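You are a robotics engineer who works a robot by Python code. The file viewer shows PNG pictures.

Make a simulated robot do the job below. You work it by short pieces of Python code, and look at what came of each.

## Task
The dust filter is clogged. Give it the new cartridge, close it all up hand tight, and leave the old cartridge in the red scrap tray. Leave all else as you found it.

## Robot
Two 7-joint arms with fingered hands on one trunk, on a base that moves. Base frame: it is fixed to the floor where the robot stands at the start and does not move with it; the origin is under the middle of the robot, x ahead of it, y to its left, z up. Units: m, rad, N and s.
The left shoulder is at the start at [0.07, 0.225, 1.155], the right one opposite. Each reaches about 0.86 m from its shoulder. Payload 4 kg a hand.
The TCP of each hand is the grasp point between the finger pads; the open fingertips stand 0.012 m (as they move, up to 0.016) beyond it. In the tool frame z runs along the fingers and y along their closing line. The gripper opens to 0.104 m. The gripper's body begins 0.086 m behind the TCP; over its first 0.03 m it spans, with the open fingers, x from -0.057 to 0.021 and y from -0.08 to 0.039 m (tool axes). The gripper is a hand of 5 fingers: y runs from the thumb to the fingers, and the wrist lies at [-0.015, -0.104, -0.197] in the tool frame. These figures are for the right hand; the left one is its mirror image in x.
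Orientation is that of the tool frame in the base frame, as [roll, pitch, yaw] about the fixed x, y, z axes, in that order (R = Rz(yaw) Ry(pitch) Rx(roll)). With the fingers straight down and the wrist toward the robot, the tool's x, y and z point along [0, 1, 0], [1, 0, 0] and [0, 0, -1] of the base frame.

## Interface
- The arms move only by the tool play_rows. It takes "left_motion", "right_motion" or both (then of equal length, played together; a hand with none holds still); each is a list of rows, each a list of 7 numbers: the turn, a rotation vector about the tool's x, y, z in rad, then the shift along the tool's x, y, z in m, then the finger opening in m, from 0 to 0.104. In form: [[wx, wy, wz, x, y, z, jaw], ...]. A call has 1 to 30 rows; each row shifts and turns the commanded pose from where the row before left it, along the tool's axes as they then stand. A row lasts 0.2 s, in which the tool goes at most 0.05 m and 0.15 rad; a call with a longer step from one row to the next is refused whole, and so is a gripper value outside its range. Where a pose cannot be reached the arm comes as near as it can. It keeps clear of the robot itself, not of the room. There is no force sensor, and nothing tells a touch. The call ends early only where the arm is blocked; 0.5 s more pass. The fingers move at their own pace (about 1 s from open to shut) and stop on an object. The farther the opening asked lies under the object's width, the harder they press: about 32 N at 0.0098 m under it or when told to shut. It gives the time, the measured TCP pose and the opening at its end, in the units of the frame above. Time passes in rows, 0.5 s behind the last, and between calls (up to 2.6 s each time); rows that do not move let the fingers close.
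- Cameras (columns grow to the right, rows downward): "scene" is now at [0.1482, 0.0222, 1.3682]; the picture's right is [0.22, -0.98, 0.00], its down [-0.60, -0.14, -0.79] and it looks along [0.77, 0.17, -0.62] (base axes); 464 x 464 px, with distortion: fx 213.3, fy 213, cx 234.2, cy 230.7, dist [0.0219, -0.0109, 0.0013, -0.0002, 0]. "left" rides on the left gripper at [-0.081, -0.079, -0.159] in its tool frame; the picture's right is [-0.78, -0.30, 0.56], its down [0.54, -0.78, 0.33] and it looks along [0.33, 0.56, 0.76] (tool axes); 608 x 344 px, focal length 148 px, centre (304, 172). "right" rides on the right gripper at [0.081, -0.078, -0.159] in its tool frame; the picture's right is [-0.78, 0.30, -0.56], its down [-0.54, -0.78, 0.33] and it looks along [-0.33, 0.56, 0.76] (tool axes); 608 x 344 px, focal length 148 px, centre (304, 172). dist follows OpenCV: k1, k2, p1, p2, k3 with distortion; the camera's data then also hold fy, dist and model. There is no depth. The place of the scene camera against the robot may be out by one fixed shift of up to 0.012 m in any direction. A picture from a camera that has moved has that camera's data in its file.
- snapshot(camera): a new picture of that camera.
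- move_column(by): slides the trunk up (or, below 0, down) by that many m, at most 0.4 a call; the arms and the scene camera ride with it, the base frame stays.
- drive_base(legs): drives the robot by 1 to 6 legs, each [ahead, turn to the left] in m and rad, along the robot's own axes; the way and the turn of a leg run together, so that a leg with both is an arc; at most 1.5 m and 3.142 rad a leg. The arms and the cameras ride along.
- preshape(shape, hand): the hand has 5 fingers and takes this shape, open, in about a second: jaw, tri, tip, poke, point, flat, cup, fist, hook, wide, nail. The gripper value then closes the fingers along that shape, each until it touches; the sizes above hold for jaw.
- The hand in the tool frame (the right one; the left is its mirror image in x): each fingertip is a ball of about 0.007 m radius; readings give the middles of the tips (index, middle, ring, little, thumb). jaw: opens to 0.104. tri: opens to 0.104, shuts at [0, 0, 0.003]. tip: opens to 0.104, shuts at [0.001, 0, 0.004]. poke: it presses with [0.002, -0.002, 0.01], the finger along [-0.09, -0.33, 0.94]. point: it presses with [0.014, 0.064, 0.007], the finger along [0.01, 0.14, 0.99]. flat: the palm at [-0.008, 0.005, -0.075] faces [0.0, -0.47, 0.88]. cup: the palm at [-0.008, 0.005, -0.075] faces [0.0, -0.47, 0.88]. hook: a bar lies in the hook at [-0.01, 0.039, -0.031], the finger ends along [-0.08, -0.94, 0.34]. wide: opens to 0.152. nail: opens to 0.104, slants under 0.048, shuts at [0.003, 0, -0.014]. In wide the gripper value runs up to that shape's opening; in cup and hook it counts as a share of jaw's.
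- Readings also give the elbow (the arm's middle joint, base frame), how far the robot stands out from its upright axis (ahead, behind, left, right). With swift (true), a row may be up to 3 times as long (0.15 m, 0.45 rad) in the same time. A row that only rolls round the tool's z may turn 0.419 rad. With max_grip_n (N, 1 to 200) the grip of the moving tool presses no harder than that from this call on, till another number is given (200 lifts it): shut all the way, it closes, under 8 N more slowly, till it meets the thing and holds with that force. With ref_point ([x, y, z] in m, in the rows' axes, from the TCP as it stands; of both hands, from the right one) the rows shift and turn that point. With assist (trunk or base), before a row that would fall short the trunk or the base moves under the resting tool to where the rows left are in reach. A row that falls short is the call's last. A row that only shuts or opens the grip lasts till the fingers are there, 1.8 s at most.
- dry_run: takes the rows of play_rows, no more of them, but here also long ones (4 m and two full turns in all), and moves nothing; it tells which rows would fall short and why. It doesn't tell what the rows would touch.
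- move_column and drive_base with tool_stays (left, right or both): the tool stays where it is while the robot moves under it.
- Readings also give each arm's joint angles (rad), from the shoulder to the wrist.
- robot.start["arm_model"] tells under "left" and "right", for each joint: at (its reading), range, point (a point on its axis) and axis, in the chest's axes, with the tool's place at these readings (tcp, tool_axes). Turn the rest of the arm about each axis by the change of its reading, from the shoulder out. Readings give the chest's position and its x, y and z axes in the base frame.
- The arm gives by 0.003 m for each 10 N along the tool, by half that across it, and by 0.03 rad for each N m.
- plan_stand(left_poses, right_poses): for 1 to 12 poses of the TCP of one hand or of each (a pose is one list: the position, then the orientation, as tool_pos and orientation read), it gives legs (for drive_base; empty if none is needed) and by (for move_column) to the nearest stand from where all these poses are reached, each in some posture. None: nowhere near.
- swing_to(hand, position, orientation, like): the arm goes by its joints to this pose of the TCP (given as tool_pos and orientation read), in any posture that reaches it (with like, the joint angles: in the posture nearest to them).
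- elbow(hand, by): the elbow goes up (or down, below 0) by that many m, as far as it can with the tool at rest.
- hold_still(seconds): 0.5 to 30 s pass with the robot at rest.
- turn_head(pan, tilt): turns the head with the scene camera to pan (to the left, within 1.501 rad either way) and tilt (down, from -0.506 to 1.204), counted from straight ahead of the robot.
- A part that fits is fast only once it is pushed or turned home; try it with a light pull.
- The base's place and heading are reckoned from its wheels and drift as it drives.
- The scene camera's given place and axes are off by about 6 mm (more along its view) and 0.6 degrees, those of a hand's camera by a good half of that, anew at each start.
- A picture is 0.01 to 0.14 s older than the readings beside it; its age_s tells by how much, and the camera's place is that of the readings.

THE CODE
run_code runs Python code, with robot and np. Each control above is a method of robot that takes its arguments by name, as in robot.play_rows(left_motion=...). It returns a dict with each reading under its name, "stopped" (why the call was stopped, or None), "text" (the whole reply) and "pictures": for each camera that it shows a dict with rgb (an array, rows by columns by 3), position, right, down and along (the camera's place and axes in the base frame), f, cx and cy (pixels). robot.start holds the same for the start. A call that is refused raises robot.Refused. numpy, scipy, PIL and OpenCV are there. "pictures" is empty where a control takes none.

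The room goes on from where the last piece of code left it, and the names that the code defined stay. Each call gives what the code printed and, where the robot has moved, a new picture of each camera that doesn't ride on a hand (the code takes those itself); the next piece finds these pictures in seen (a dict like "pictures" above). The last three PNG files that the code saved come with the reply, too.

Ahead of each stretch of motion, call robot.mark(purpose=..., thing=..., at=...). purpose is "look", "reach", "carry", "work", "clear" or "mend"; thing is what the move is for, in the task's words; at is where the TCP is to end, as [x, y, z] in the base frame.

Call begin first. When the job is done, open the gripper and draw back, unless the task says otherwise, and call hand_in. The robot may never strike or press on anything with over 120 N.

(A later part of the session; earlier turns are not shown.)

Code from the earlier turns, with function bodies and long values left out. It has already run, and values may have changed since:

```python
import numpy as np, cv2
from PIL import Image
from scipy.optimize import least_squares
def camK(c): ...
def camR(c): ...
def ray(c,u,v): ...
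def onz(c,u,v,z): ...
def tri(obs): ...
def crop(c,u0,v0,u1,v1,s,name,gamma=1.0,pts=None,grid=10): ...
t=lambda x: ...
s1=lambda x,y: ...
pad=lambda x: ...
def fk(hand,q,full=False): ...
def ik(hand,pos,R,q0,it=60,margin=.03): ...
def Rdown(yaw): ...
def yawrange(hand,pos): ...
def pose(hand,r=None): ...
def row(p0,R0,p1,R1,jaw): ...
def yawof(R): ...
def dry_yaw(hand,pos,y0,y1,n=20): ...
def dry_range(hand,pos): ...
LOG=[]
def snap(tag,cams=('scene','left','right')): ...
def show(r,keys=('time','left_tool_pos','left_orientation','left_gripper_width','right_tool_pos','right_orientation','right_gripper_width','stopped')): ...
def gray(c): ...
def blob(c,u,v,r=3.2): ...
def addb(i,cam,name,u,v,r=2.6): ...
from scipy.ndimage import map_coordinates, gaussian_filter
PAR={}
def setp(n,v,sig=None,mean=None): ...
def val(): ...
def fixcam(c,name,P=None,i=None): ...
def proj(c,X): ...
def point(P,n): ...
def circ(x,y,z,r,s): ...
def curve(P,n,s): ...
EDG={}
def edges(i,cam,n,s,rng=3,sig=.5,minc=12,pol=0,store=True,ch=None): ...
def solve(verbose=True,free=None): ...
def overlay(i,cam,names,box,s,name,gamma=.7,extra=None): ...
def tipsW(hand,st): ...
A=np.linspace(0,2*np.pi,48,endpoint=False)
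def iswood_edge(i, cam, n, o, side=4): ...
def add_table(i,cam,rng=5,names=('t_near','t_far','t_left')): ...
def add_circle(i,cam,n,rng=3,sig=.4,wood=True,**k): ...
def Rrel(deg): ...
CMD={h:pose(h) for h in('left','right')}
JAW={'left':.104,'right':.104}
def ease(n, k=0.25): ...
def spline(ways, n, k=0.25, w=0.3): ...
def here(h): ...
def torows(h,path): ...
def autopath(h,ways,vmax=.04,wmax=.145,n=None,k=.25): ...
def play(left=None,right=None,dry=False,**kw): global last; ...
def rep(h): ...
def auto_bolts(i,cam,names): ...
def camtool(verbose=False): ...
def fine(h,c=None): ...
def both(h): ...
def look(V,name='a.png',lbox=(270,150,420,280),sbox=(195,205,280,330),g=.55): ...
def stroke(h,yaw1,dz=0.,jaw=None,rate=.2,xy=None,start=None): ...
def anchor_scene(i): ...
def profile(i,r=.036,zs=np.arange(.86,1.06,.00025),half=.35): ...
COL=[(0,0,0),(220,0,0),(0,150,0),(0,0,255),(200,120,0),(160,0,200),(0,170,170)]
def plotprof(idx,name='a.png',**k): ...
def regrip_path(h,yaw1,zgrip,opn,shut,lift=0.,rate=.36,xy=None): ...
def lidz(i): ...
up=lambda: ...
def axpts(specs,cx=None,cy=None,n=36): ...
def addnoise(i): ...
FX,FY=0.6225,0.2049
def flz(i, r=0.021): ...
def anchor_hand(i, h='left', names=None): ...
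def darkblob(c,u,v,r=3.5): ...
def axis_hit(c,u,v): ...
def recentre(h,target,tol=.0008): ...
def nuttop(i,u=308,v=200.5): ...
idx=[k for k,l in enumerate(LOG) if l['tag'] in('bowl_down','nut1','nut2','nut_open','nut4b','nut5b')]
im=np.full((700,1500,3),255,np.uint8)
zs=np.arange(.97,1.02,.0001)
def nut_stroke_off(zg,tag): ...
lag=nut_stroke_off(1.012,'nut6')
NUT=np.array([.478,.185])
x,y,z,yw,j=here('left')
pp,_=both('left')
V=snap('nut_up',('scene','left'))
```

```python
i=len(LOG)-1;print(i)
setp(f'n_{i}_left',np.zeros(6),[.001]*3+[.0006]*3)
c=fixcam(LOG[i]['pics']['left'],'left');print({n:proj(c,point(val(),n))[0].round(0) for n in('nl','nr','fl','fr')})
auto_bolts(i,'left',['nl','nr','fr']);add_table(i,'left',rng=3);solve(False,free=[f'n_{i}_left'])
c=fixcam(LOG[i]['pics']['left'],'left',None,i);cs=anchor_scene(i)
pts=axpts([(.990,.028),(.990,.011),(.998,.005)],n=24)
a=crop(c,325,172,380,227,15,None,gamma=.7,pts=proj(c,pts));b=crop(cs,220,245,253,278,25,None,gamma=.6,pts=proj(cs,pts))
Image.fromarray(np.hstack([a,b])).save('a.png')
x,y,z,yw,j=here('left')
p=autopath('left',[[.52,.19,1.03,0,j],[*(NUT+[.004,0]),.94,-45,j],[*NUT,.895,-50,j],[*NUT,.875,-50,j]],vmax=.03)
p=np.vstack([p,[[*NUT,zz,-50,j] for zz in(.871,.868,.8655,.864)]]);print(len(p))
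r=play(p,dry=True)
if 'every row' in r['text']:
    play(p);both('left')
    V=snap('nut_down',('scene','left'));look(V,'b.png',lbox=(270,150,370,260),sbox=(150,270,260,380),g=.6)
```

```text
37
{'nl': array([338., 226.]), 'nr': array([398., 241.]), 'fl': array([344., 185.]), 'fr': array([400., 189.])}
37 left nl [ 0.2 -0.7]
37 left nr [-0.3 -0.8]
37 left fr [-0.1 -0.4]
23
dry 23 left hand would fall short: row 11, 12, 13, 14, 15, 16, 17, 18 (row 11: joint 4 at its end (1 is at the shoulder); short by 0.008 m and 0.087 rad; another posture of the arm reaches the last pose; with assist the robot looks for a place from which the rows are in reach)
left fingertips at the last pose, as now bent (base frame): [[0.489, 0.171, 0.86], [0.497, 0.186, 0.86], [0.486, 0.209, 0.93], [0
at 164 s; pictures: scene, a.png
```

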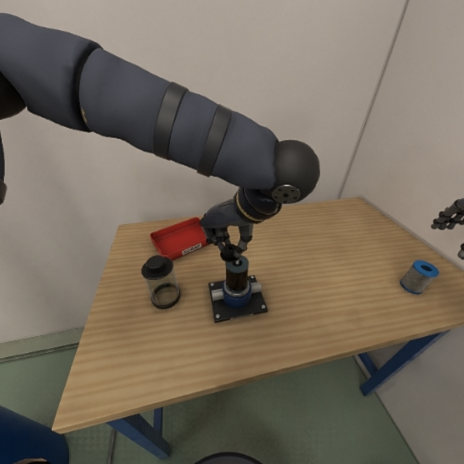

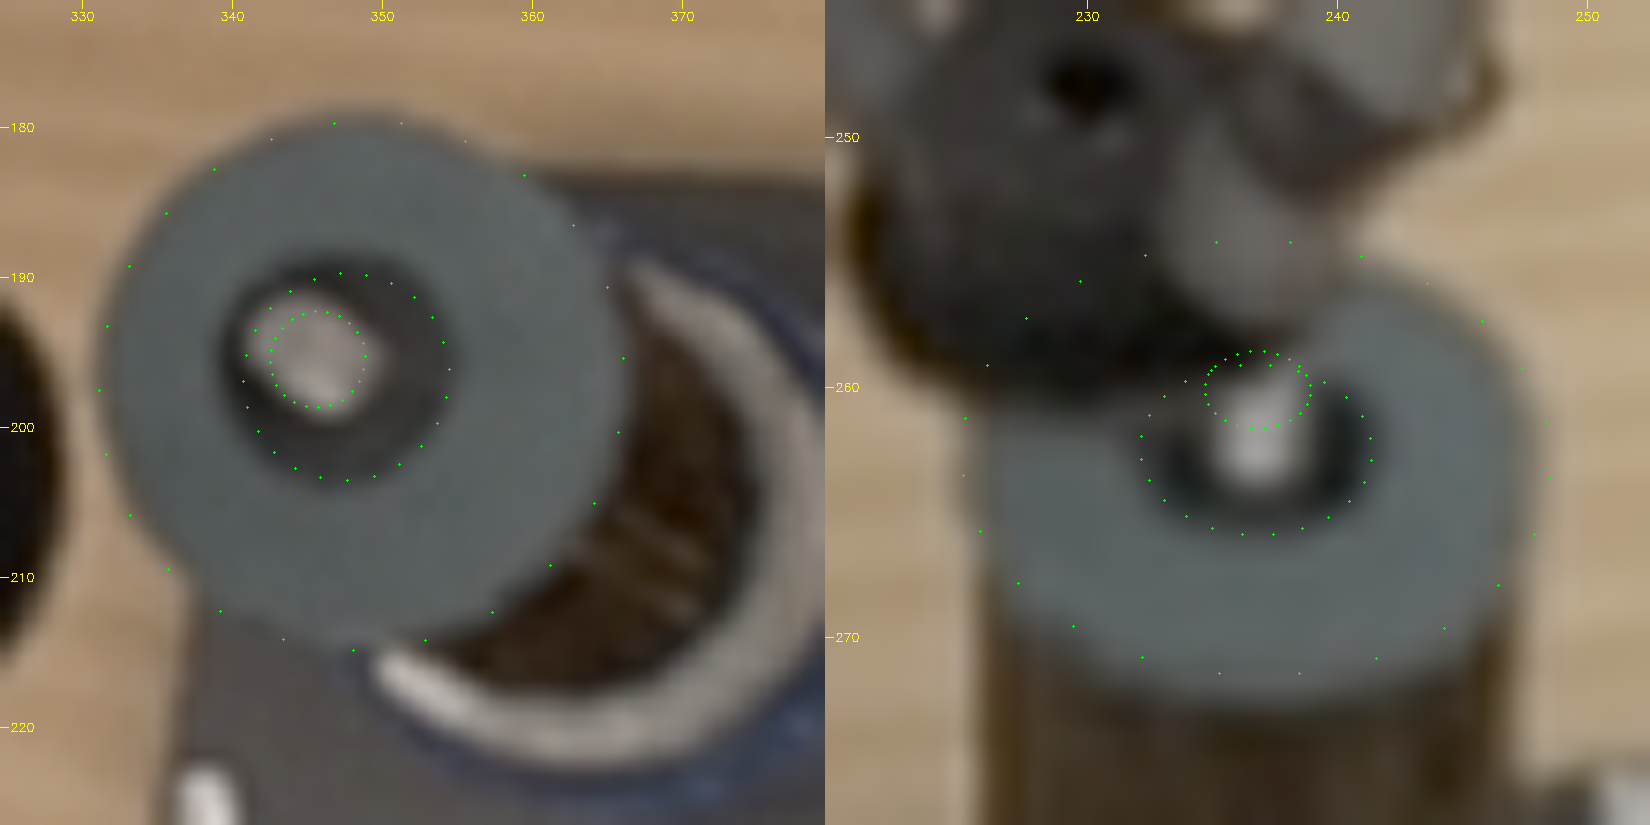

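```python
NUT=np.array([.735,.066])
robot.mark(purpose='carry',thing='cartridge nut',at=[.735,.066,.865])
x,y,z,yw,j=here('left')
p=autopath('left',[[.66,.13,1.055,42,j],[*(NUT+[-.008,.008]),.98,24,j],[*NUT,.90,20,j],[*NUT,.875,20,j]],vmax=.03)
p=np.vstack([p,[[*NUT,zz,20,j] for zz in(.871,.868,.8655,.864)]]);print(len(p))
r=play(p,dry=True)
if 'every row' in r['text']:
    play(p);both('left')
    V=snap('nut_down',('scene','left'));look(V,'b.png',lbox=(270,150,370,260),sbox=(240,230,350,340),g=.6)
```

```text
19
dry 19 every row is in reach
left fingertips at the last pose, as now bent (base frame): [[0.753, 0.071, 0.86], [0.741, 0.084, 0.86], [0.716, 0.081, 0.93], [0.706, 0.088, 0.935], [0.723, 0.052, 0.861]]
t=167.8 left pos [0.7361 0.0664 0.8686] yaw 20.0 err mm [1.1 0.4 4.6] rot mrad [ 0. -6.  3.] w 0.0195 elbow [0.4874, 0.2667, 1.0902]
   avg left [0.7356 0.066  0.8675] err mm [ 0.6 -0.   3.5] rot mrad [-1. -6.  3.] tips [[-0.01, 0.0128, 0.004], [0.0092, 0.0151, 0.0029], [-0.001, -0.0199, 0.0024]]
at 168 s; pictures: scene, b.png
```

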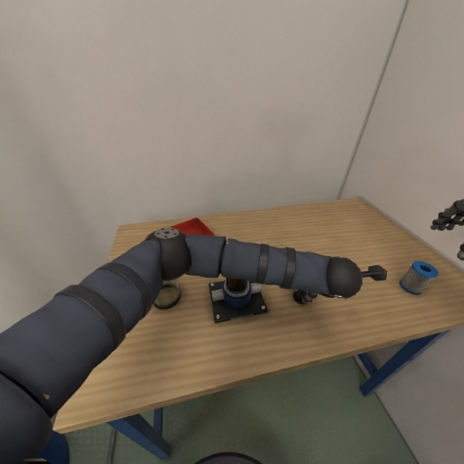

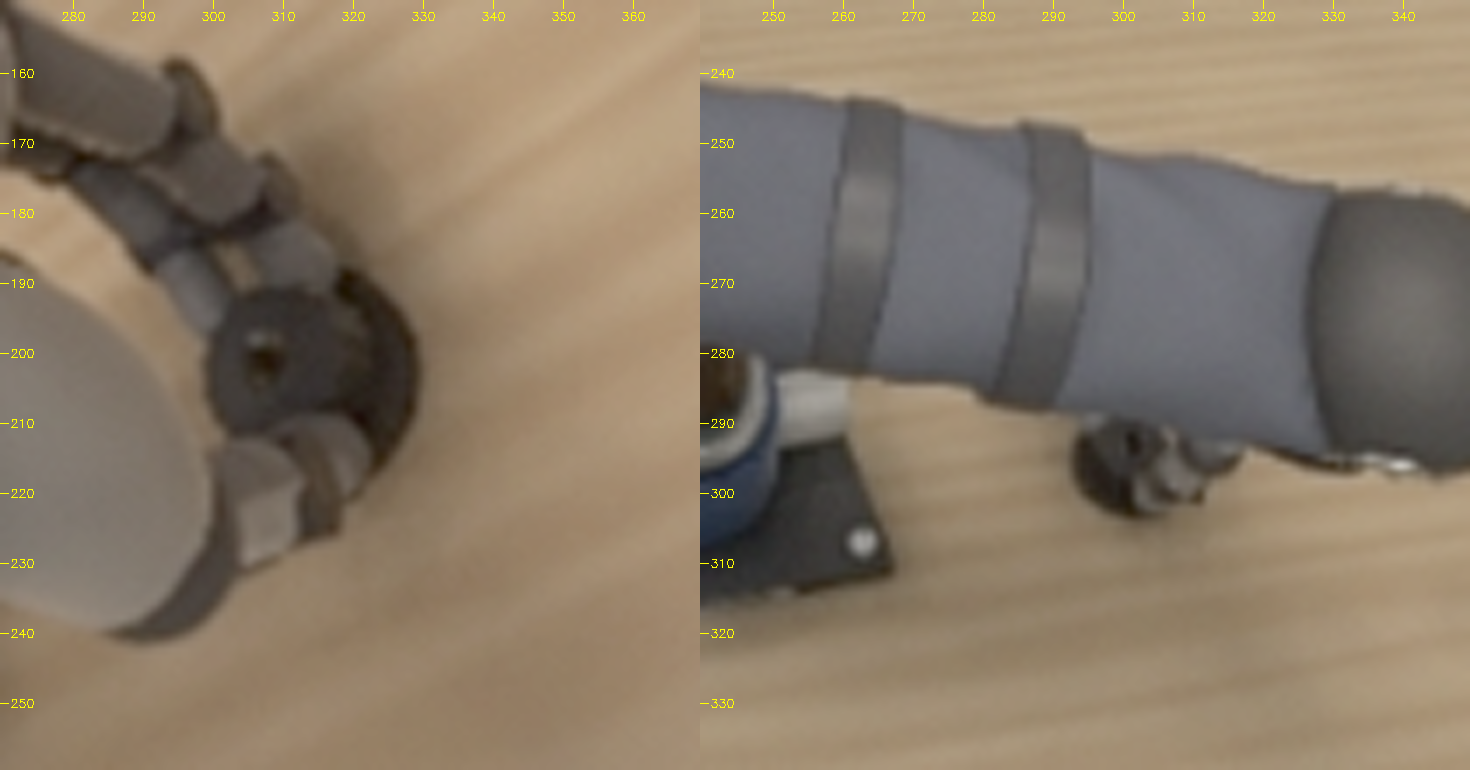

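```python
C=lambda i,cam:fixcam(LOG[i]['pics'][cam],cam,None,i)
tc={'fl':[(C(1,'scene'),t(451),t(704)),(C(1,'left'),t(929),t(595)),(C(1,'right'),t(184),t(151))],
    'fr':[(C(1,'scene'),t(592),t(652)),(C(1,'left'),t(969),t(457)),(C(1,'right'),t(512),t(204))],
    'nr':[(C(1,'scene'),t(643),t(702)),(C(1,'left'),t(1075),t(460)),(C(1,'right'),t(549),t(320))],
    'nl':[(C(1,'scene'),t(493),t(768)),(C(1,'left'),t(1033),t(628)),(C(1,'right'),t(215),t(300))]}
TC={k:tri(o)[0] for k,o in tc.items()}
for k,o in tc.items():print(k,*tri(o))
TRAY=np.mean(list(TC.values()),0);print(TRAY)
x,y,z,yw,j=here('left')
play([[x,y,.95,20,.06],[.68,.13,1.04,0,.08],[FX,FY,1.03,-15,.085],[FX,FY,.975,-15,.085],[FX,FY,1.04,-15,.085],[FX,FY,1.11,-15,.085],[.66,.35,1.1,-10,.085],[*TRAY[:2],1.0,0,.085],[*TRAY[:2],.915,0,.085]],
     [[.9674,-.1737,1.0,0,.085],[.9674,-.1737,.914,0,.085],[.9674,-.1737,.914,0,.085],[.9674,-.1737,.914,0,.085],[.9674,-.1737,.914,0,.085],[.95,-.16,1.0,5,.085],[.8,0,1.1,25,.085],[FX,FY,1.1,40,.085],[FX,FY,.975,40,.085]],dry=True);
```

```text
fl [0.6243 0.5856 0.8855] [array([ 0.3, -0.2]), array([-0.1,  0.6]), array([0.8, 0.1])]
fr [0.8022 0.5365 0.8844] [array([-0.3, -0.2]), array([-0.1, -0.2]), array([0.3, 0.7])]
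nr [0.7613 0.4058 0.89  ] [array([0.6, 0. ]), array([-0.3,  0.1]), array([-0.5, -0. ])]
nl [0.5855 0.459  0.8884] [array([ 0.2, -0.3]), array([-0.5, -0.1]), array([-0.1,  0.9])]
[0.6933 0.4967 0.8871]
dry 9 every row is in reach
left fingertips at the last pose, as now bent (base frame): [[0.71, 0.494, 0.911], [0.704, 0.512, 0.912], [0.679, 0.517, 0.981], [0.673, 0.528, 0.986], [0.676, 0.487, 0.912]]
right fingertips at the last pose, as now bent (base frame): [[0.639, 0.255, 0.971], [0.655, 0.248, 0.971], [0.669, 0.241, 0.975], [0.684, 0.233, 0.992], [0.6, 0.156, 0.972]]
at 168 s; pictures: scene
```

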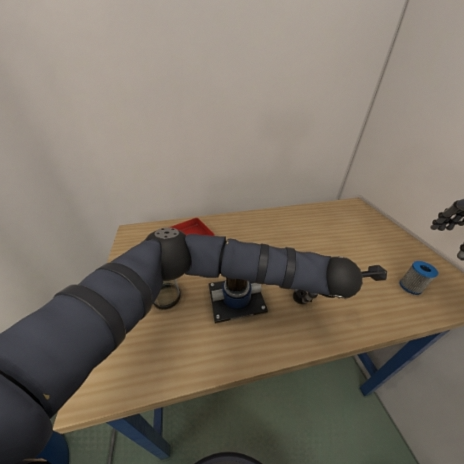

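```python
robot.mark(purpose='clear',thing='cartridge nut',at=[.735,.066,.92])
x,y,z,yw,j=here('left')
play([[x,y,z+.0035,yw,j],[x,y,z+.0035,yw,.05]]);NUTPOSE=here('left');both('left')
snap('nut_released',('scene','left'))
robot.mark(purpose='reach',thing='old cartridge (left) and new cartridge (right)',at=[FX,FY,.975])
last=robot.preshape(shape='tri',hand='right');JAW['right']=last['right_gripper_width'];print(JAW)
CX,CY=.9674,-.1737
pl=autopath('left',[[x,y,.915,18,.055],[.70,.11,1.02,0,.075],[.635,.19,1.04,-17,.085],[FX-.0007,FY+.0005,1.015,-20,.085],[FX-.0007,FY+.0005,.975,-20,.085]],vmax=.028)
pr=autopath('right',[[CX+.0005,CY+.0012,.98,0,.087],[CX+.0005,CY+.0012,.914,0,.085]],n=len(pl))
play(pl,pr);both('left');both('right')
V=snap('carts_open')
def look2(V,name,boxes,s=6,g=.6):
    ims=[crop(V[k],*b,s,None,gamma=g) for k,b in boxes];H=max(a.shape[0] for a in ims)
    Image.fromarray(np.hstack([np.pad(a,((0,H-a.shape[0]),(0,0),(0,0))) for a in ims])).save(name)
look2(V,'a.png',[('left',(270,150,400,280)),('right',(230,150,350,280))],s=7)
look2(V,'b.png',[('scene',(190,200,464,340))],s=6)
```

```text
t=169.6 left pos [0.7364 0.0663 0.8683] yaw 20.0 err mm [1.4 0.3 0.8] rot mrad [-2. -3.  5.] w 0.0506 elbow [0.4913, 0.2647, 1.0889]
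   avg left [0.7361 0.0658 0.8679] err mm [ 1.1 -0.2  0.4] rot mrad [-1. -3.  4.] tips [[-0.0088, 0.0318, 0.0037], [0.0084, 0.0318, 0.0035], [-0.0007, -0.0329, 0.0027]]
{'left': np.float64(0.05), 'right': 0.1037}
t=174.6 left pos [0.6211 0.2051 0.9753] yaw -20.0 err mm [-0.7 -0.3  0.3] rot mrad [-2. -1.  2.] w 0.0836 elbow [0.3263, 0.4548, 1.1208]
t=174.6 right pos [ 0.9676 -0.1741  0.9152] yaw 0.0 err mm [-0.3 -1.6  1.2] rot mrad [ 2. -1.  0.] w 0.0866 elbow [0.6483, -0.4402, 1.1114]
   avg left [0.6214 0.2043 0.975 ] err mm [-0.4 -1.1  0. ] rot mrad [-2. -1.  3.] tips [[-0.0082, 0.0498, 0.0033], [0.0084, 0.049, 0.0043], [-0.0005, -0.0498, 0.0032]]
   avg right [ 0.967  -0.1738  0.9147] err mm [-0.9 -1.3  0.7] rot mrad [ 2. -1.  0.] tips [[0.0079, 0.0501, 0.0039], [-0.009, 0.0502, 0.004], [0.0007, -0.0502, 0.0027]]
at 175 s; pictures: scene, a.png, b.png
```

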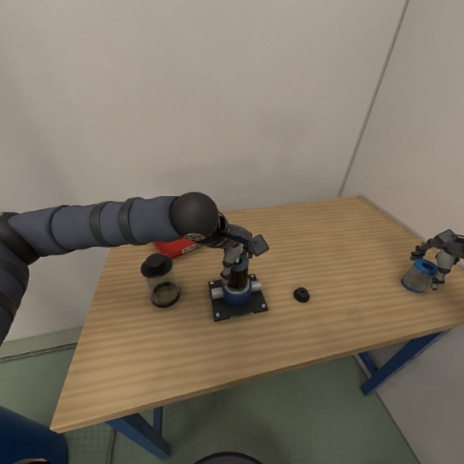

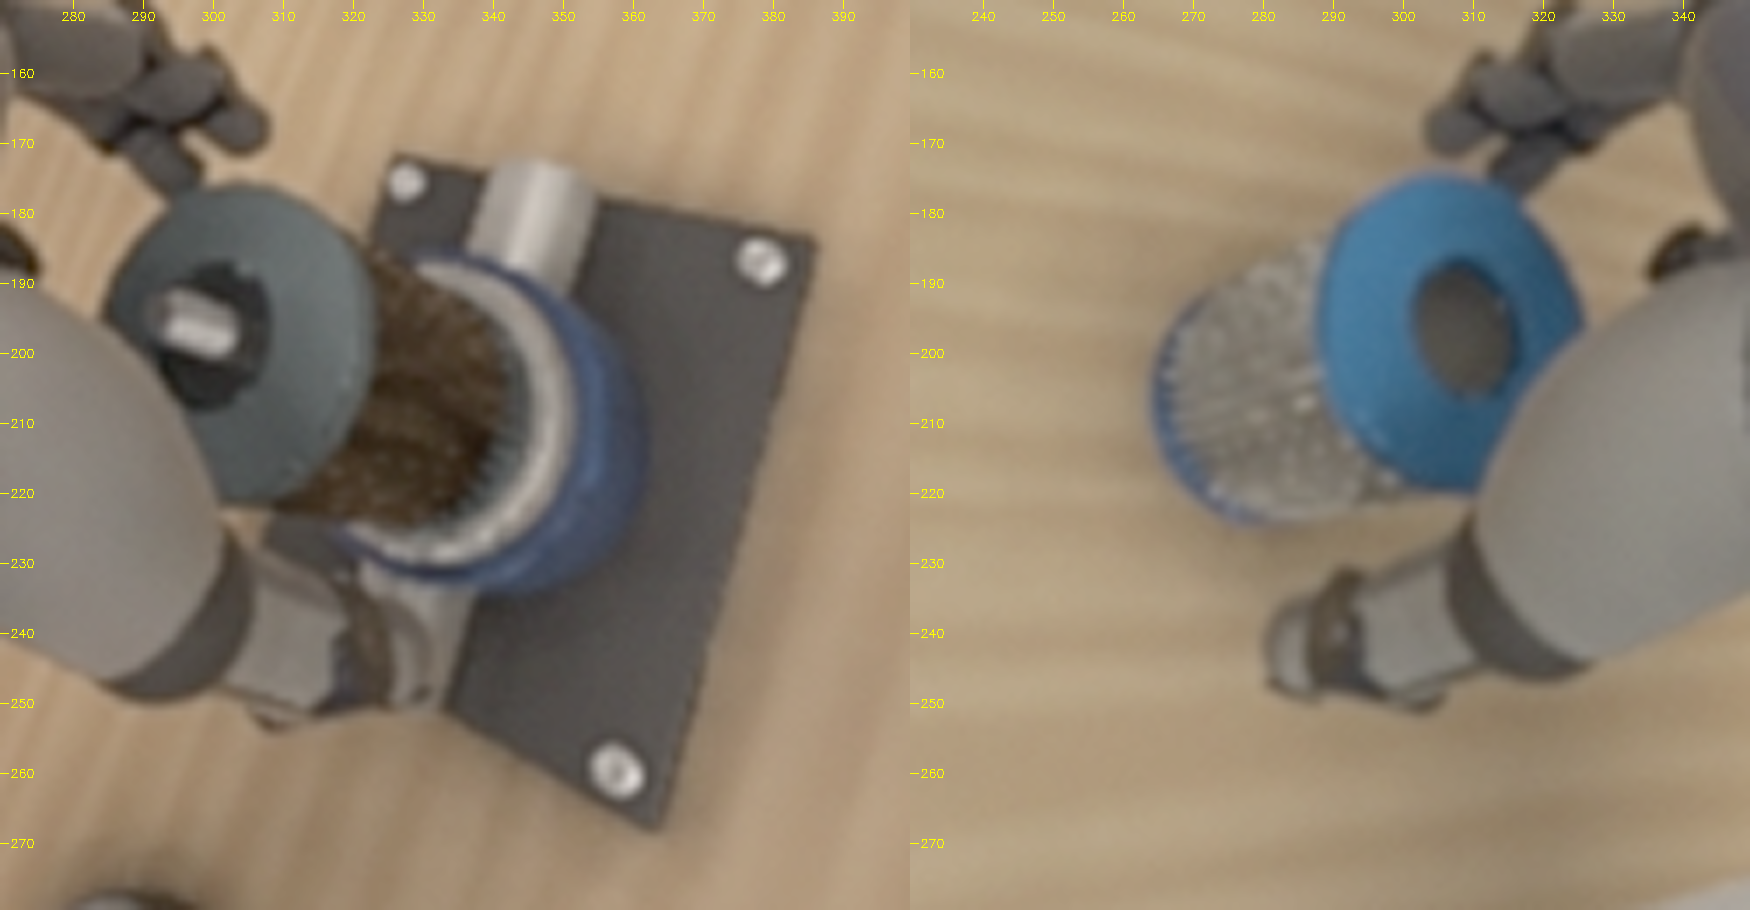

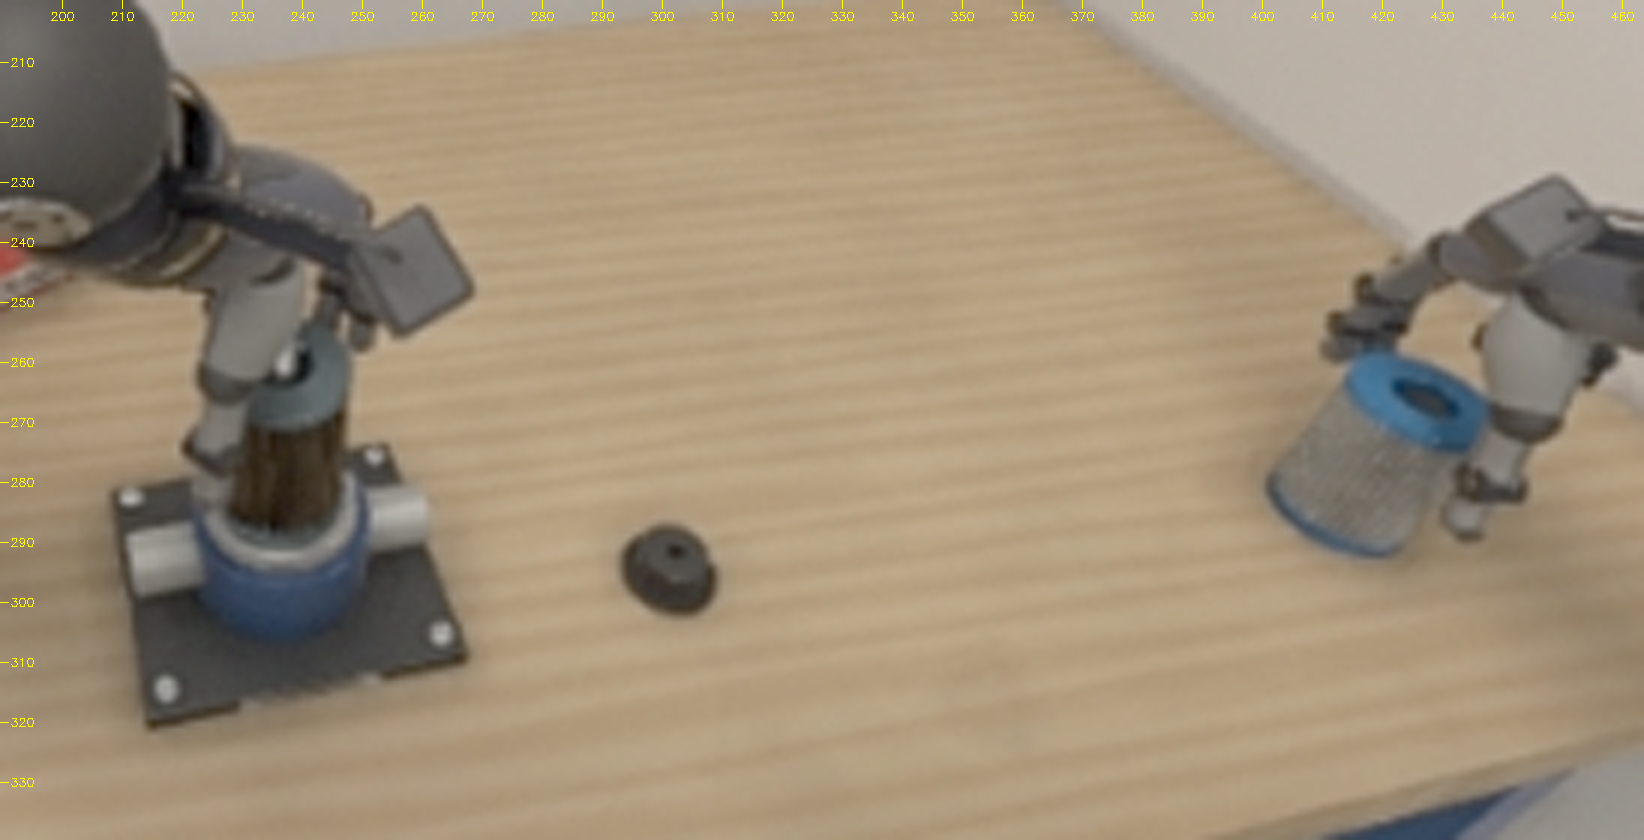

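```python
i=len(LOG)-1;addnoise(i);print(i)
add_circle(i,'right','cart',rng=3,wood=False,ch=[.7,0,-.7],minc=15)
o,sg=EDG[(i,'right','cart')];o=o[~((o[:,1]>308)&(o[:,2]>194))];EDG[(i,'right','cart')]=(o,sg)
add_table(i,'right',rng=3);auto_bolts(i,'left',['nl','nr','fr']);add_table(i,'left',rng=3)
solve(False)
CX,CY,CZ,CR=PAR['cart'][0]
wl=recentre('left',(FX,FY));wr=recentre('right',(CX,CY))
if np.hypot(wr[0]-CMD['right'][0][0],wr[1]-CMD['right'][0][1])<.005:
    play([wl,[*wl[:4],.02]],[wr,[*wr[:4],.02]],max_grip_n=18);both('left');both('right')
    snap('carts_grip')
    robot.mark(purpose='carry',thing='old cartridge',at=[float(TRAY[0]),float(TRAY[1]),.92])
    x,y,z,yw,j=here('left')
    play([[x,y,z+d,yw,j] for d in(.002,.005,.009,.012)]);both('left')
    V=snap('old_pull');look2(V,'a.png',[('left',(270,150,400,280)),('right',(240,150,350,260))],s=7)
```

```text
40
40 left nl [ 0.3 -0.6]
40 left nr [ 0.4 -0.7]
40 left fr [-0.1 -0.9]
cam_scene [ 0.0027 -0.0144  0.0005  0.0017  0.0087 -0.0035] +- [0.0014 0.0018 0.0014 0.001  0.0018 0.0015]
cam_left [-0.0011  0.0068 -0.0015 -0.003  -0.0008  0.0041] +- [0.0011 0.0009 0.0013 0.0012 0.0007 0.0016]
cam_right [ 0.0009 -0.0037  0.0039 -0.0002  0.0001 -0.0005] +- [0.0014 0.0013 0.0016 0.0012 0.001  0.0016]
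base0 [-0.0004 -0.002   0.0006] +- [0.001  0.0006 0.0008]
plate [ 0.6227  0.2049  0.8646 -0.693   0.0602  0.0503] +- [0.0003 0.0002 0.0022 0.0021 0.0002 0.0001]
lid [1.0219 0.0368] +- [0.0021 0.0001]
knob [1.058 0.02 ] +- [0.05 0.05]
table [ 0.2093  0.3016  0.8516 -0.6936  0.9925  0.6194] +- [0.0009 0.0007 0.0022 0.0016 0.1221 0.0013]
cart [ 0.9667 -0.1732  0.9305  0.0282] +- [0.0011 0.0009 0.0023 0.0002]
   avg left [0.6214 0.2043 0.975 ] err mm [-0.4 -1.1  0. ] rot mrad [-2. -1.  3.] tips [[-0.0082, 0.0498, 0.0033], [0.0084, 0.049, 0.0043], [-0.0005, -0.0498, 0.0032]]
   avg right [ 0.967  -0.1738  0.9147] err mm [-0.9 -1.3  0.7] rot mrad [ 2. -1.  0.] tips [[0.0079, 0.0501, 0.0039], [-0.009, 0.0502, 0.004], [0.0007, -0.0502, 0.0027]]
t=176.3 left pos [0.623  0.2059 0.974 ] yaw -20.0 err mm [ 0.4  0.  -1. ] rot mrad [-2. -1.  2.] w 0.0455 elbow [0.3284, 0.4497, 1.1234]
t=176.3 right pos [ 0.9678 -0.174   0.9147] yaw 0.0 err mm [-0.1 -1.5  0.7] rot mrad [1. 1. 0.] w 0.0442 elbow [0.6495, -0.4398, 1.1112]
   avg left [0.6232 0.2054 0.9739] err mm [ 0.5 -0.4 -1.1] rot mrad [-2. -0.  3.] tips [[-0.0101, 0.0287, 0.0036], [0.0094, 0.0296, 0.0043], [0.0001, -0.0315, 0.0028]]
   avg right [ 0.9672 -0.1737  0.9142] err mm [-0.7 -1.2  0.2] rot mrad [2. 1. 0.] tips [[0.0088, 0.0279, 0.0038], [-0.0092, 0.0278, 0.0042], [0.0002, -0.0334, 0.0034]]
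t=177.6 left pos [0.6232 0.2063 0.9867] yaw -20.0 err mm [ 0.6  0.4 -0.3] rot mrad [-2. -1.  2.] w 0.0438 elbow [0.328, 0.4532, 1.1286]
   avg left [0.6228 0.2059 0.9864] err mm [ 0.2  0.  -0.6] rot mrad [-2. -0.  3.] tips [[-0.0092, 0.0278, 0.0041], [0.0075, 0.0299, 0.0039], [0.0001, -0.0315, 0.0028]]
at 178 s; pictures: scene, a.png
```

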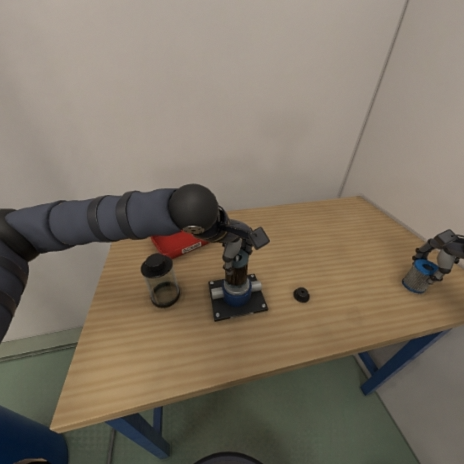

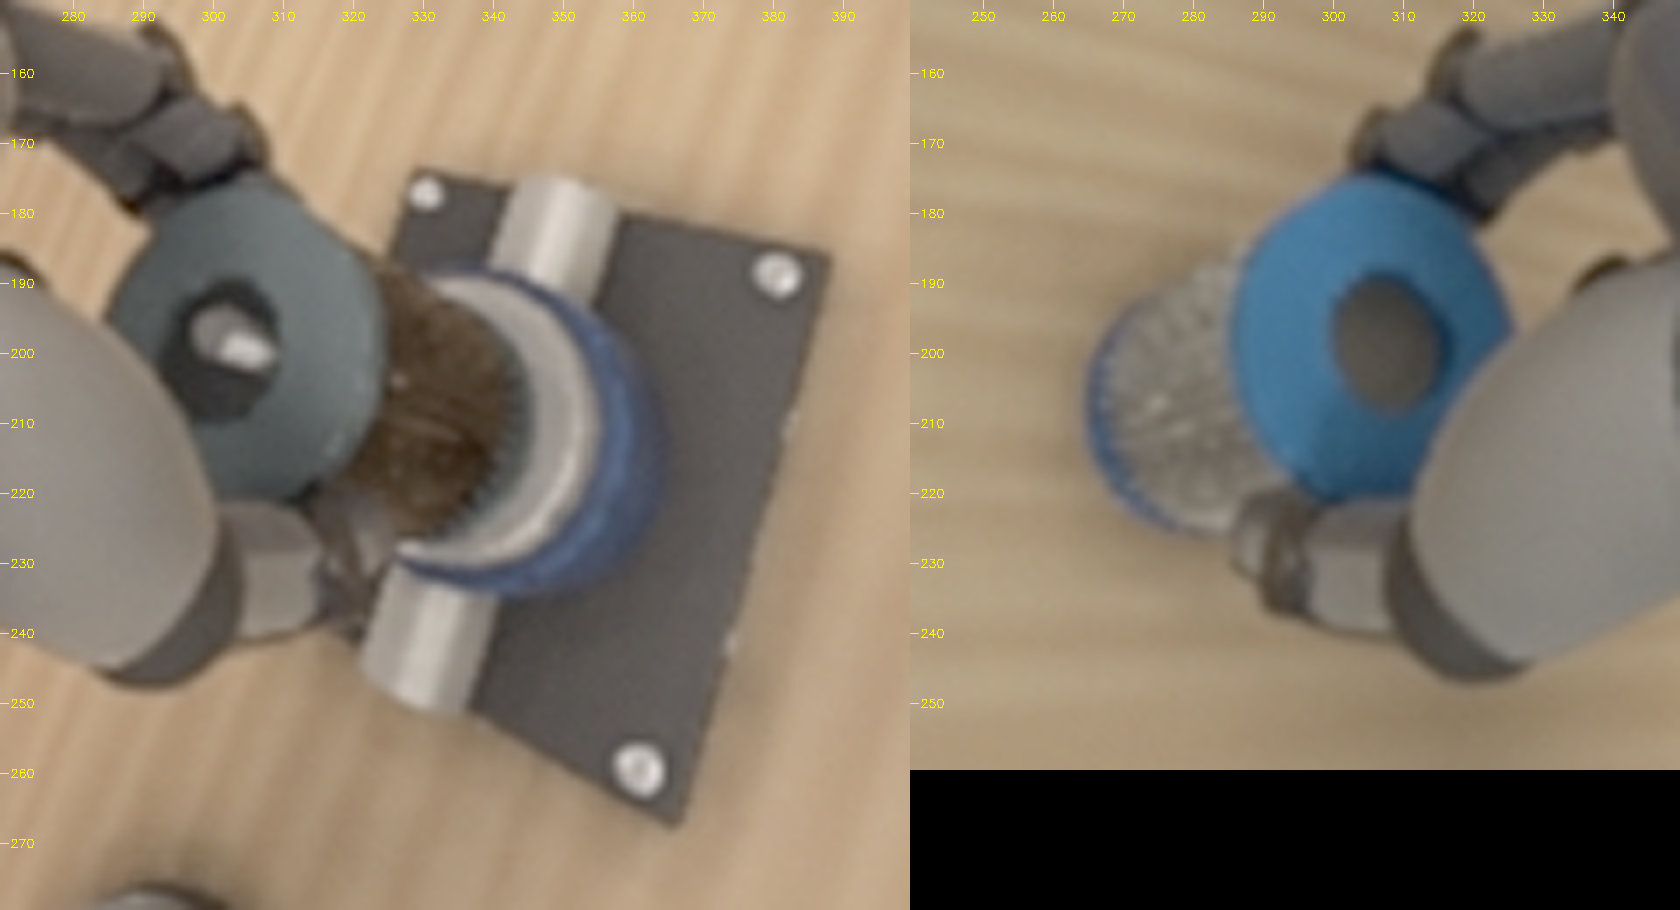

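```python
x,y,z,yw,j=here('left');TX,TY=TRAY[0]-.003,TRAY[1]-.008
up=autopath('left',[[x,y,1.06,yw,j]],vmax=.016,k=.001)
up=np.array([[x,y,zz,yw,j] for zz in(.993,1.002,1.014,1.028,1.043,1.058,1.073)])
W=[up[-1],[x+.001,y+.004,1.09,yw,j],[x+.025,y+.11,1.095,-14,j],[TX-.005,TY-.025,1.01,-6,j],[TX,TY,.96,-5,j],[TX,TY,.93,-5,j]]
from scipy.interpolate import PchipInterpolator
def spl(W,prof):
    W=np.array(W,float);d=np.maximum(np.linalg.norm(np.diff(W[:,:3],axis=0),axis=1),np.abs(np.radians(np.diff(W[:,3])))*.3)+1e-6
    s=np.r_[0,np.cumsum(d)]/d.sum();prof=np.array(prof,float);return PchipInterpolator(s,W)(np.cumsum(prof)/prof.sum())
pl=np.vstack([up,spl(W,[15,19,24,29,32,32,32,32,32,32,30,27,23,19,15,11,7]),[[TX,TY,zz,-5,j] for zz in(.925,.921,.9185,.917)]])
xr,yr,zr,ywr,jr=here('right')
pr=autopath('right',[[xr,yr,.96,0,jr],[.90,-.10,1.05,10,jr],[.76,.055,1.09,28,jr],[.70,.12,1.09,35,jr]],n=len(pl))
print(len(pl),np.linalg.norm(np.diff(pl[:,:3],axis=0),axis=1).max(),np.linalg.norm(np.diff(pr[:,:3],axis=0),axis=1).max())
r=play(pl,pr,dry=True)
if 'every row' in r['text']:
    play(pl,pr);both('left');both('right')
    V=snap('old_in_tray')
    Image.fromarray(V['left']['rgb']).resize((1216,688),Image.LANCZOS).save('a.png')
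    Image.fromarray(V['right']['rgb']).resize((1216,688),Image.LANCZOS).save('b.png')
    look2(V,'c.png',[('scene',(130,170,350,330))],s=7)
```

```text
28 0.03587626797394586 0.02451660630922294
dry 28 every row is in reach
left fingertips at the last pose, as now bent (base frame): [[0.72, 0.49, 0.913], [0.716, 0.507, 0.913], [0.677, 0.51, 0.982], [0.672, 0.521, 0.987], [0.661, 0.477, 0.914]]
right fingertips at the last pose, as now bent (base frame): [[0.706, 0.148, 1.085], [0.722, 0.139, 1.085], [0.719, 0.103, 1.155], [0.729, 0.096, 1.16], [0.683, 0.091, 1.087]]
t=183.5 left pos [0.69   0.4895 0.9183] yaw -5.0 err mm [-0.3  0.8  1.3] rot mrad [ 2. -6.  2.] w 0.0437 elbow [0.2749, 0.469, 1.1027]
t=183.5 right pos [0.7004 0.1194 1.089 ] yaw 35.0 err mm [ 0.4 -0.6 -1. ] rot mrad [-6.  2. -5.] w 0.0425 elbow [0.7099, -0.2676, 1.1852]
   avg left [0.69   0.4894 0.9183] err mm [-0.4  0.7  1.3] rot mrad [ 2. -6.  2.] tips [[-0.0092, 0.0278, 0.0041], [0.0083, 0.029, 0.004], [0.0001, -0.0315, 0.0028]]
   avg right [0.6999 0.1193 1.0898] err mm [-0.1 -0.7 -0.2] rot mrad [-5.  1. -6.] tips [[0.0097, 0.0267, 0.0043], [-0.008, 0.0281, 0.0045], [0.0008, -0.0325, 0.0031]]
at 184 s; pictures: scene, a.png, b.png, c.png
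```

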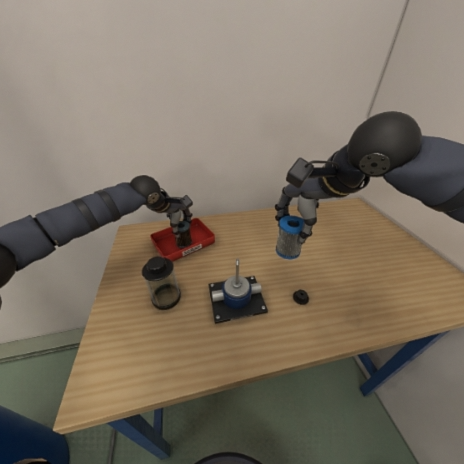

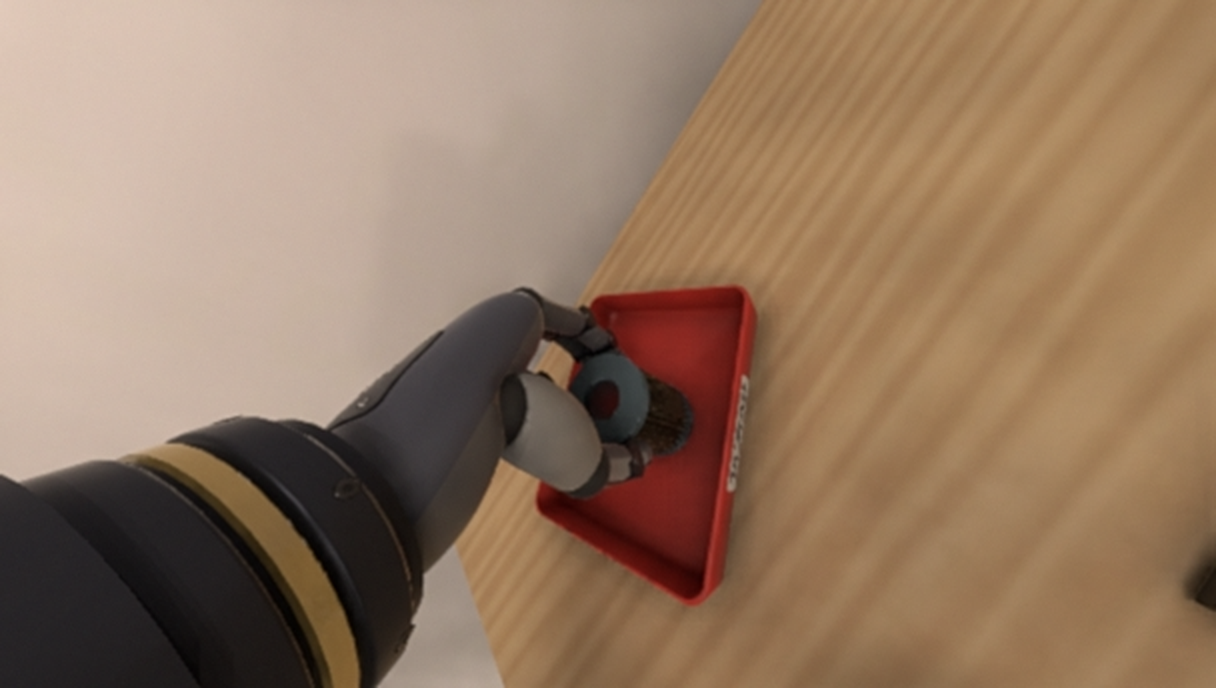

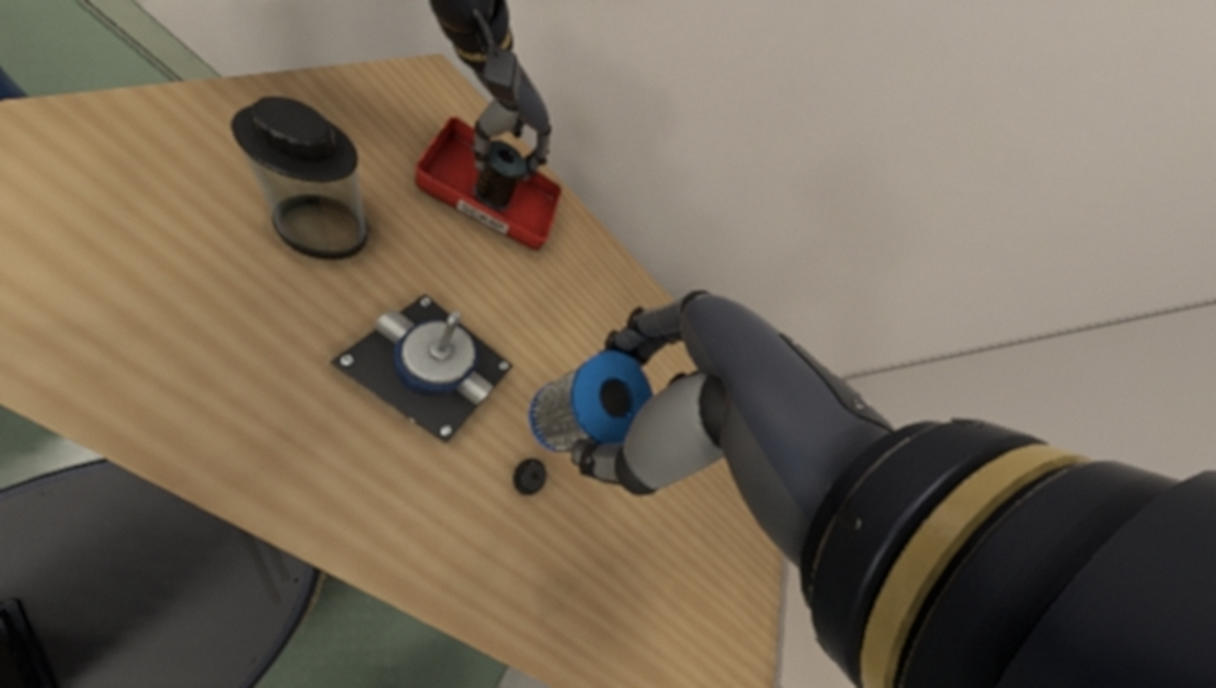

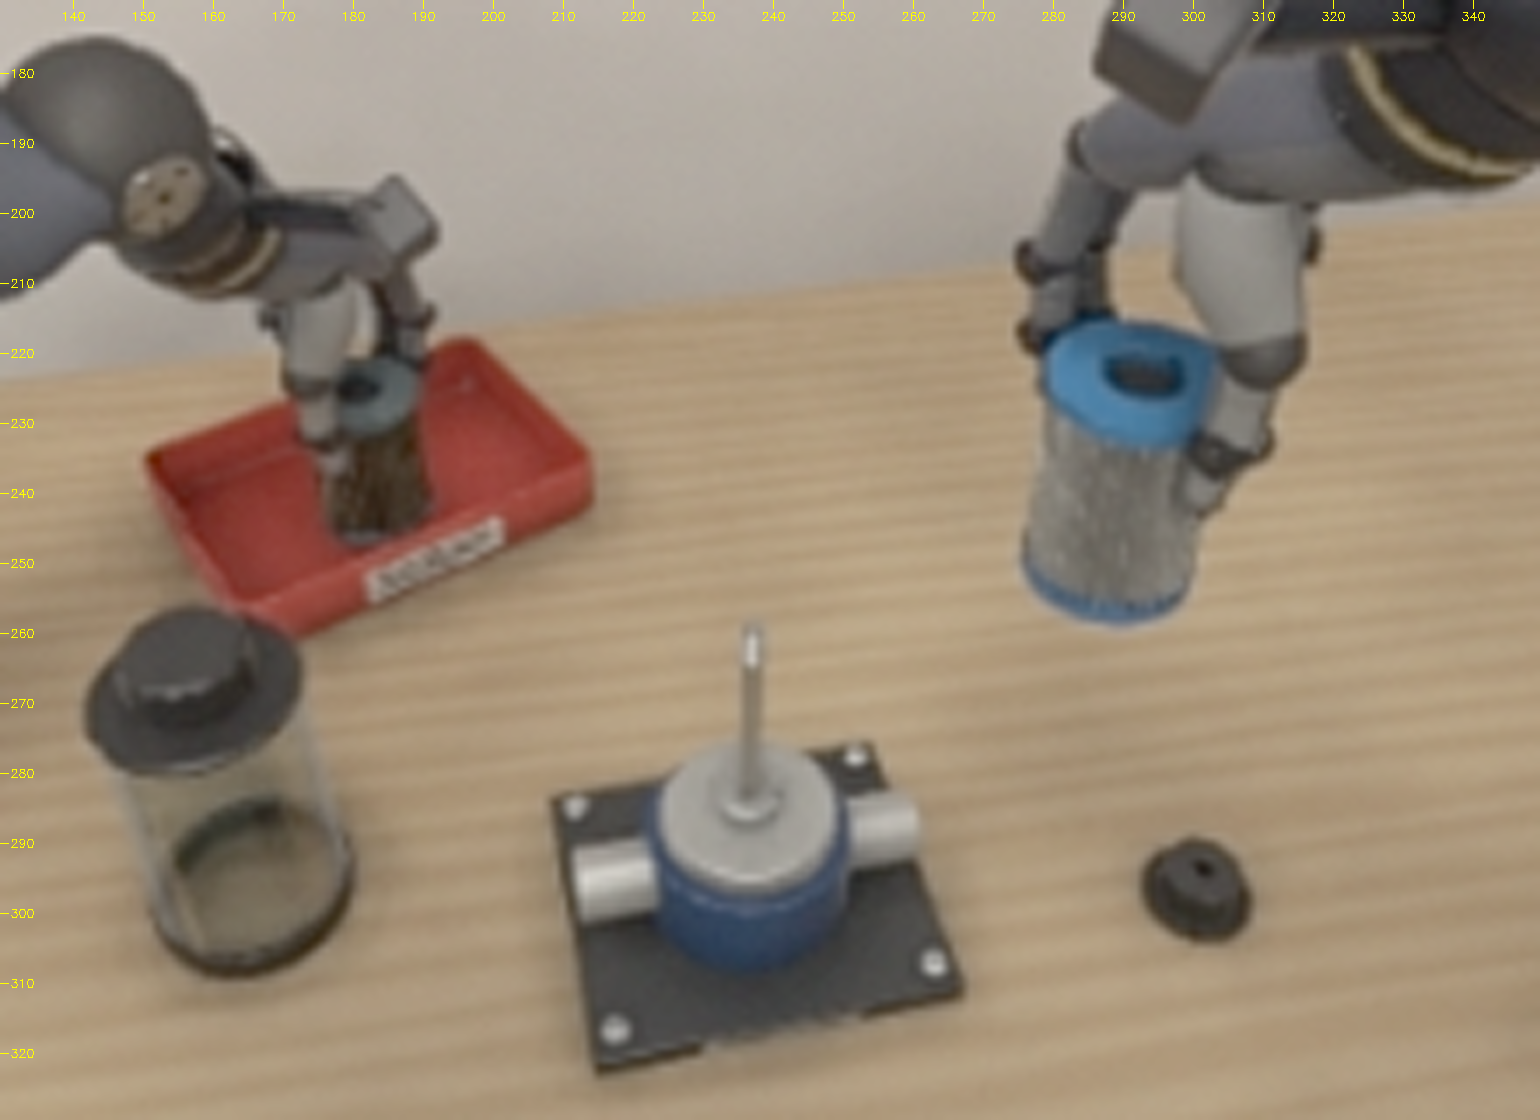

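```python
i=len(LOG)-1;addnoise(i);print(i)
auto_bolts(i,'right',['nl','nr','fl','fr']);auto_bolts(i,'scene',['nl','nr','fl']);add_table(i,'right',rng=3)
solve(False)
def fitcirc(views,init,rng=2.5,iters=3,fixr=None,fixz=None,**k):
    # views: list of (cam, keep(u,v,s)) ; free circle x,y,z,r
    P=np.array(init,float)
    for it in range(iters):
        D=[]
        for c,keep,kk in views:
            uv=proj(c,circ(*P,A));tg=proj(c,circ(*P,A+1e-3))-uv;tg/=np.linalg.norm(tg,axis=1)[:,None];nr=np.c_[tg[:,1],-tg[:,0]]
            nr*=np.sign(((uv-uv.mean(0))*nr).sum(1))[:,None]
            im=gaussian_filter(c['rgb'].astype(np.float32),(.5,.5,0));d=np.arange(-rng,rng+.01,.1) if it==0 else np.arange(-1.6,1.61,.1)
            for q in range(len(A)):
                if not keep(uv[q,0],uv[q,1],nr[q]):continue
                f=lambda dd:np.array([map_coordinates(im[...,j],[uv[q,1]+dd*nr[q,1],uv[q,0]+dd*nr[q,0]],order=1) for j in range(3)])
                g=np.array(kk)@(f(d+.6)-f(d-.6));j=g.argmax()
                if g[j]<5 or j<2 or j>len(d)-3:continue
                w=np.clip(g-.7*g[j],0,None)*(abs(d-d[j])<1.5);dd=(w*d).sum()/w.sum()
                D.append((c,A[q],uv[q]+dd*nr[q],nr[q]))
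        def res(x):
            r=[(proj(c,circ(*x,np.array([s])))[0]-e)@n/.3 for c,s,e,n in D]
            if fixr:r.append((x[3]-fixr)/.0001)
            if fixz:r.append((x[2]-fixz)/.0001)
            return np.array(r)
        s=least_squares(res,P,loss='soft_l1',x_scale=.001);P=s.x
    return P,len(D),round(float(np.sqrt(np.mean(res(P)**2))*.3),2)
cr=C(i,'right');cs=C(i,'scene');pR,RR=both('right');BL=[.7,0,-.7]
top=fitcirc([(cr,lambda u,v,n:not(u>309 and v>194),BL),(cs,lambda u,v,n:u<299 and n[1]<.3,BL)],[*pR[:2],pR[2]+.016,.028]);print('top',top,top[0][:3]-pR)
bot=fitcirc([(cr,lambda u,v,n:n[0]<-.3 and v<222,BL),(cs,lambda u,v,n:n[1]>.15,BL)],[*pR[:2],pR[2]-.064,.028],fixr=.028);print('bot',bot,bot[0][:3]-pR)
pts=np.vstack([circ(*top[0],A[::2]),circ(*bot[0],A[::2]),axpts([(.911,.033),(.917,.011),(1.005,.004)],n=24)])
a=crop(cr,190,145,335,235,8,None,gamma=.8,pts=proj(cr,pts));b=crop(cs,215,210,310,300,8,None,gamma=.8,pts=proj(cs,pts))
Image.fromarray(np.hstack([a,b])).save('a.png')
a=crop(cr,192,150,245,203,14,None,gamma=1.2);b=crop(cs,212,252,262,305,14,None,gamma=1.2)
Image.fromarray(np.hstack([a,b])).save('b.png')
robot.snapshot(camera='scene');
```

```text
43
43 right nl [0.  0.2]
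43 right nr [-0.2  0.3]
43 right fl [ 0.3 -0.7]
43 right fr [ 0.4 -0.1]
43 scene nl [-0.   0.2]
43 scene nr [-0.  0.]
43 scene fl [-0.4 -2.4]
cam_scene [ 0.0026 -0.0143  0.0006  0.0018  0.0089 -0.0035] +- [0.0014 0.0016 0.0013 0.001  0.0018 0.0015]
cam_left [-0.001   0.0069 -0.0013 -0.003  -0.0008  0.004 ] +- [0.001  0.0008 0.0012 0.0012 0.0007 0.0016]
cam_right [ 0.0001 -0.0025  0.0043  0.0002  0.0003 -0.0001] +- [0.0012 0.0012 0.0015 0.0012 0.0009 0.0016]
base0 [-0.0005 -0.002   0.0006] +- [0.001  0.0006 0.0008]
plate [ 0.6227  0.2049  0.8646 -0.693   0.0602  0.0504] +- [0.0002 0.0002 0.0021 0.0019 0.0001 0.0001]
lid [1.0218 0.0368] +- [0.0021 0.0001]
knob [1.058 0.02 ] +- [0.05 0.05]
table [ 0.2092  0.3016  0.8515 -0.6935  1.0037  0.6198] +- [0.0008 0.0006 0.0022 0.0014 0.1152 0.0013]
cart [ 0.9669 -0.1733  0.9303  0.0282] +- [0.001  0.0008 0.0022 0.0002]
   avg right [0.6999 0.1193 1.0898] err mm [-0.1 -0.7 -0.2] rot mrad [-5.  1. -6.] tips [[0.0097, 0.0267, 0.0043], [-0.008, 0.0281, 0.0045], [0.0008, -0.0325, 0.0031]]
top (array([0.699 , 0.1195, 1.1059, 0.0285]), 43, 0.39) [-0.0009  0.0001  0.0161]
bot (array([0.7   , 0.1184, 1.027 , 0.0281]), 38, 0.13) [ 0.     -0.0009 -0.0628]
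at 184 s; pictures: a.png, b.png
```

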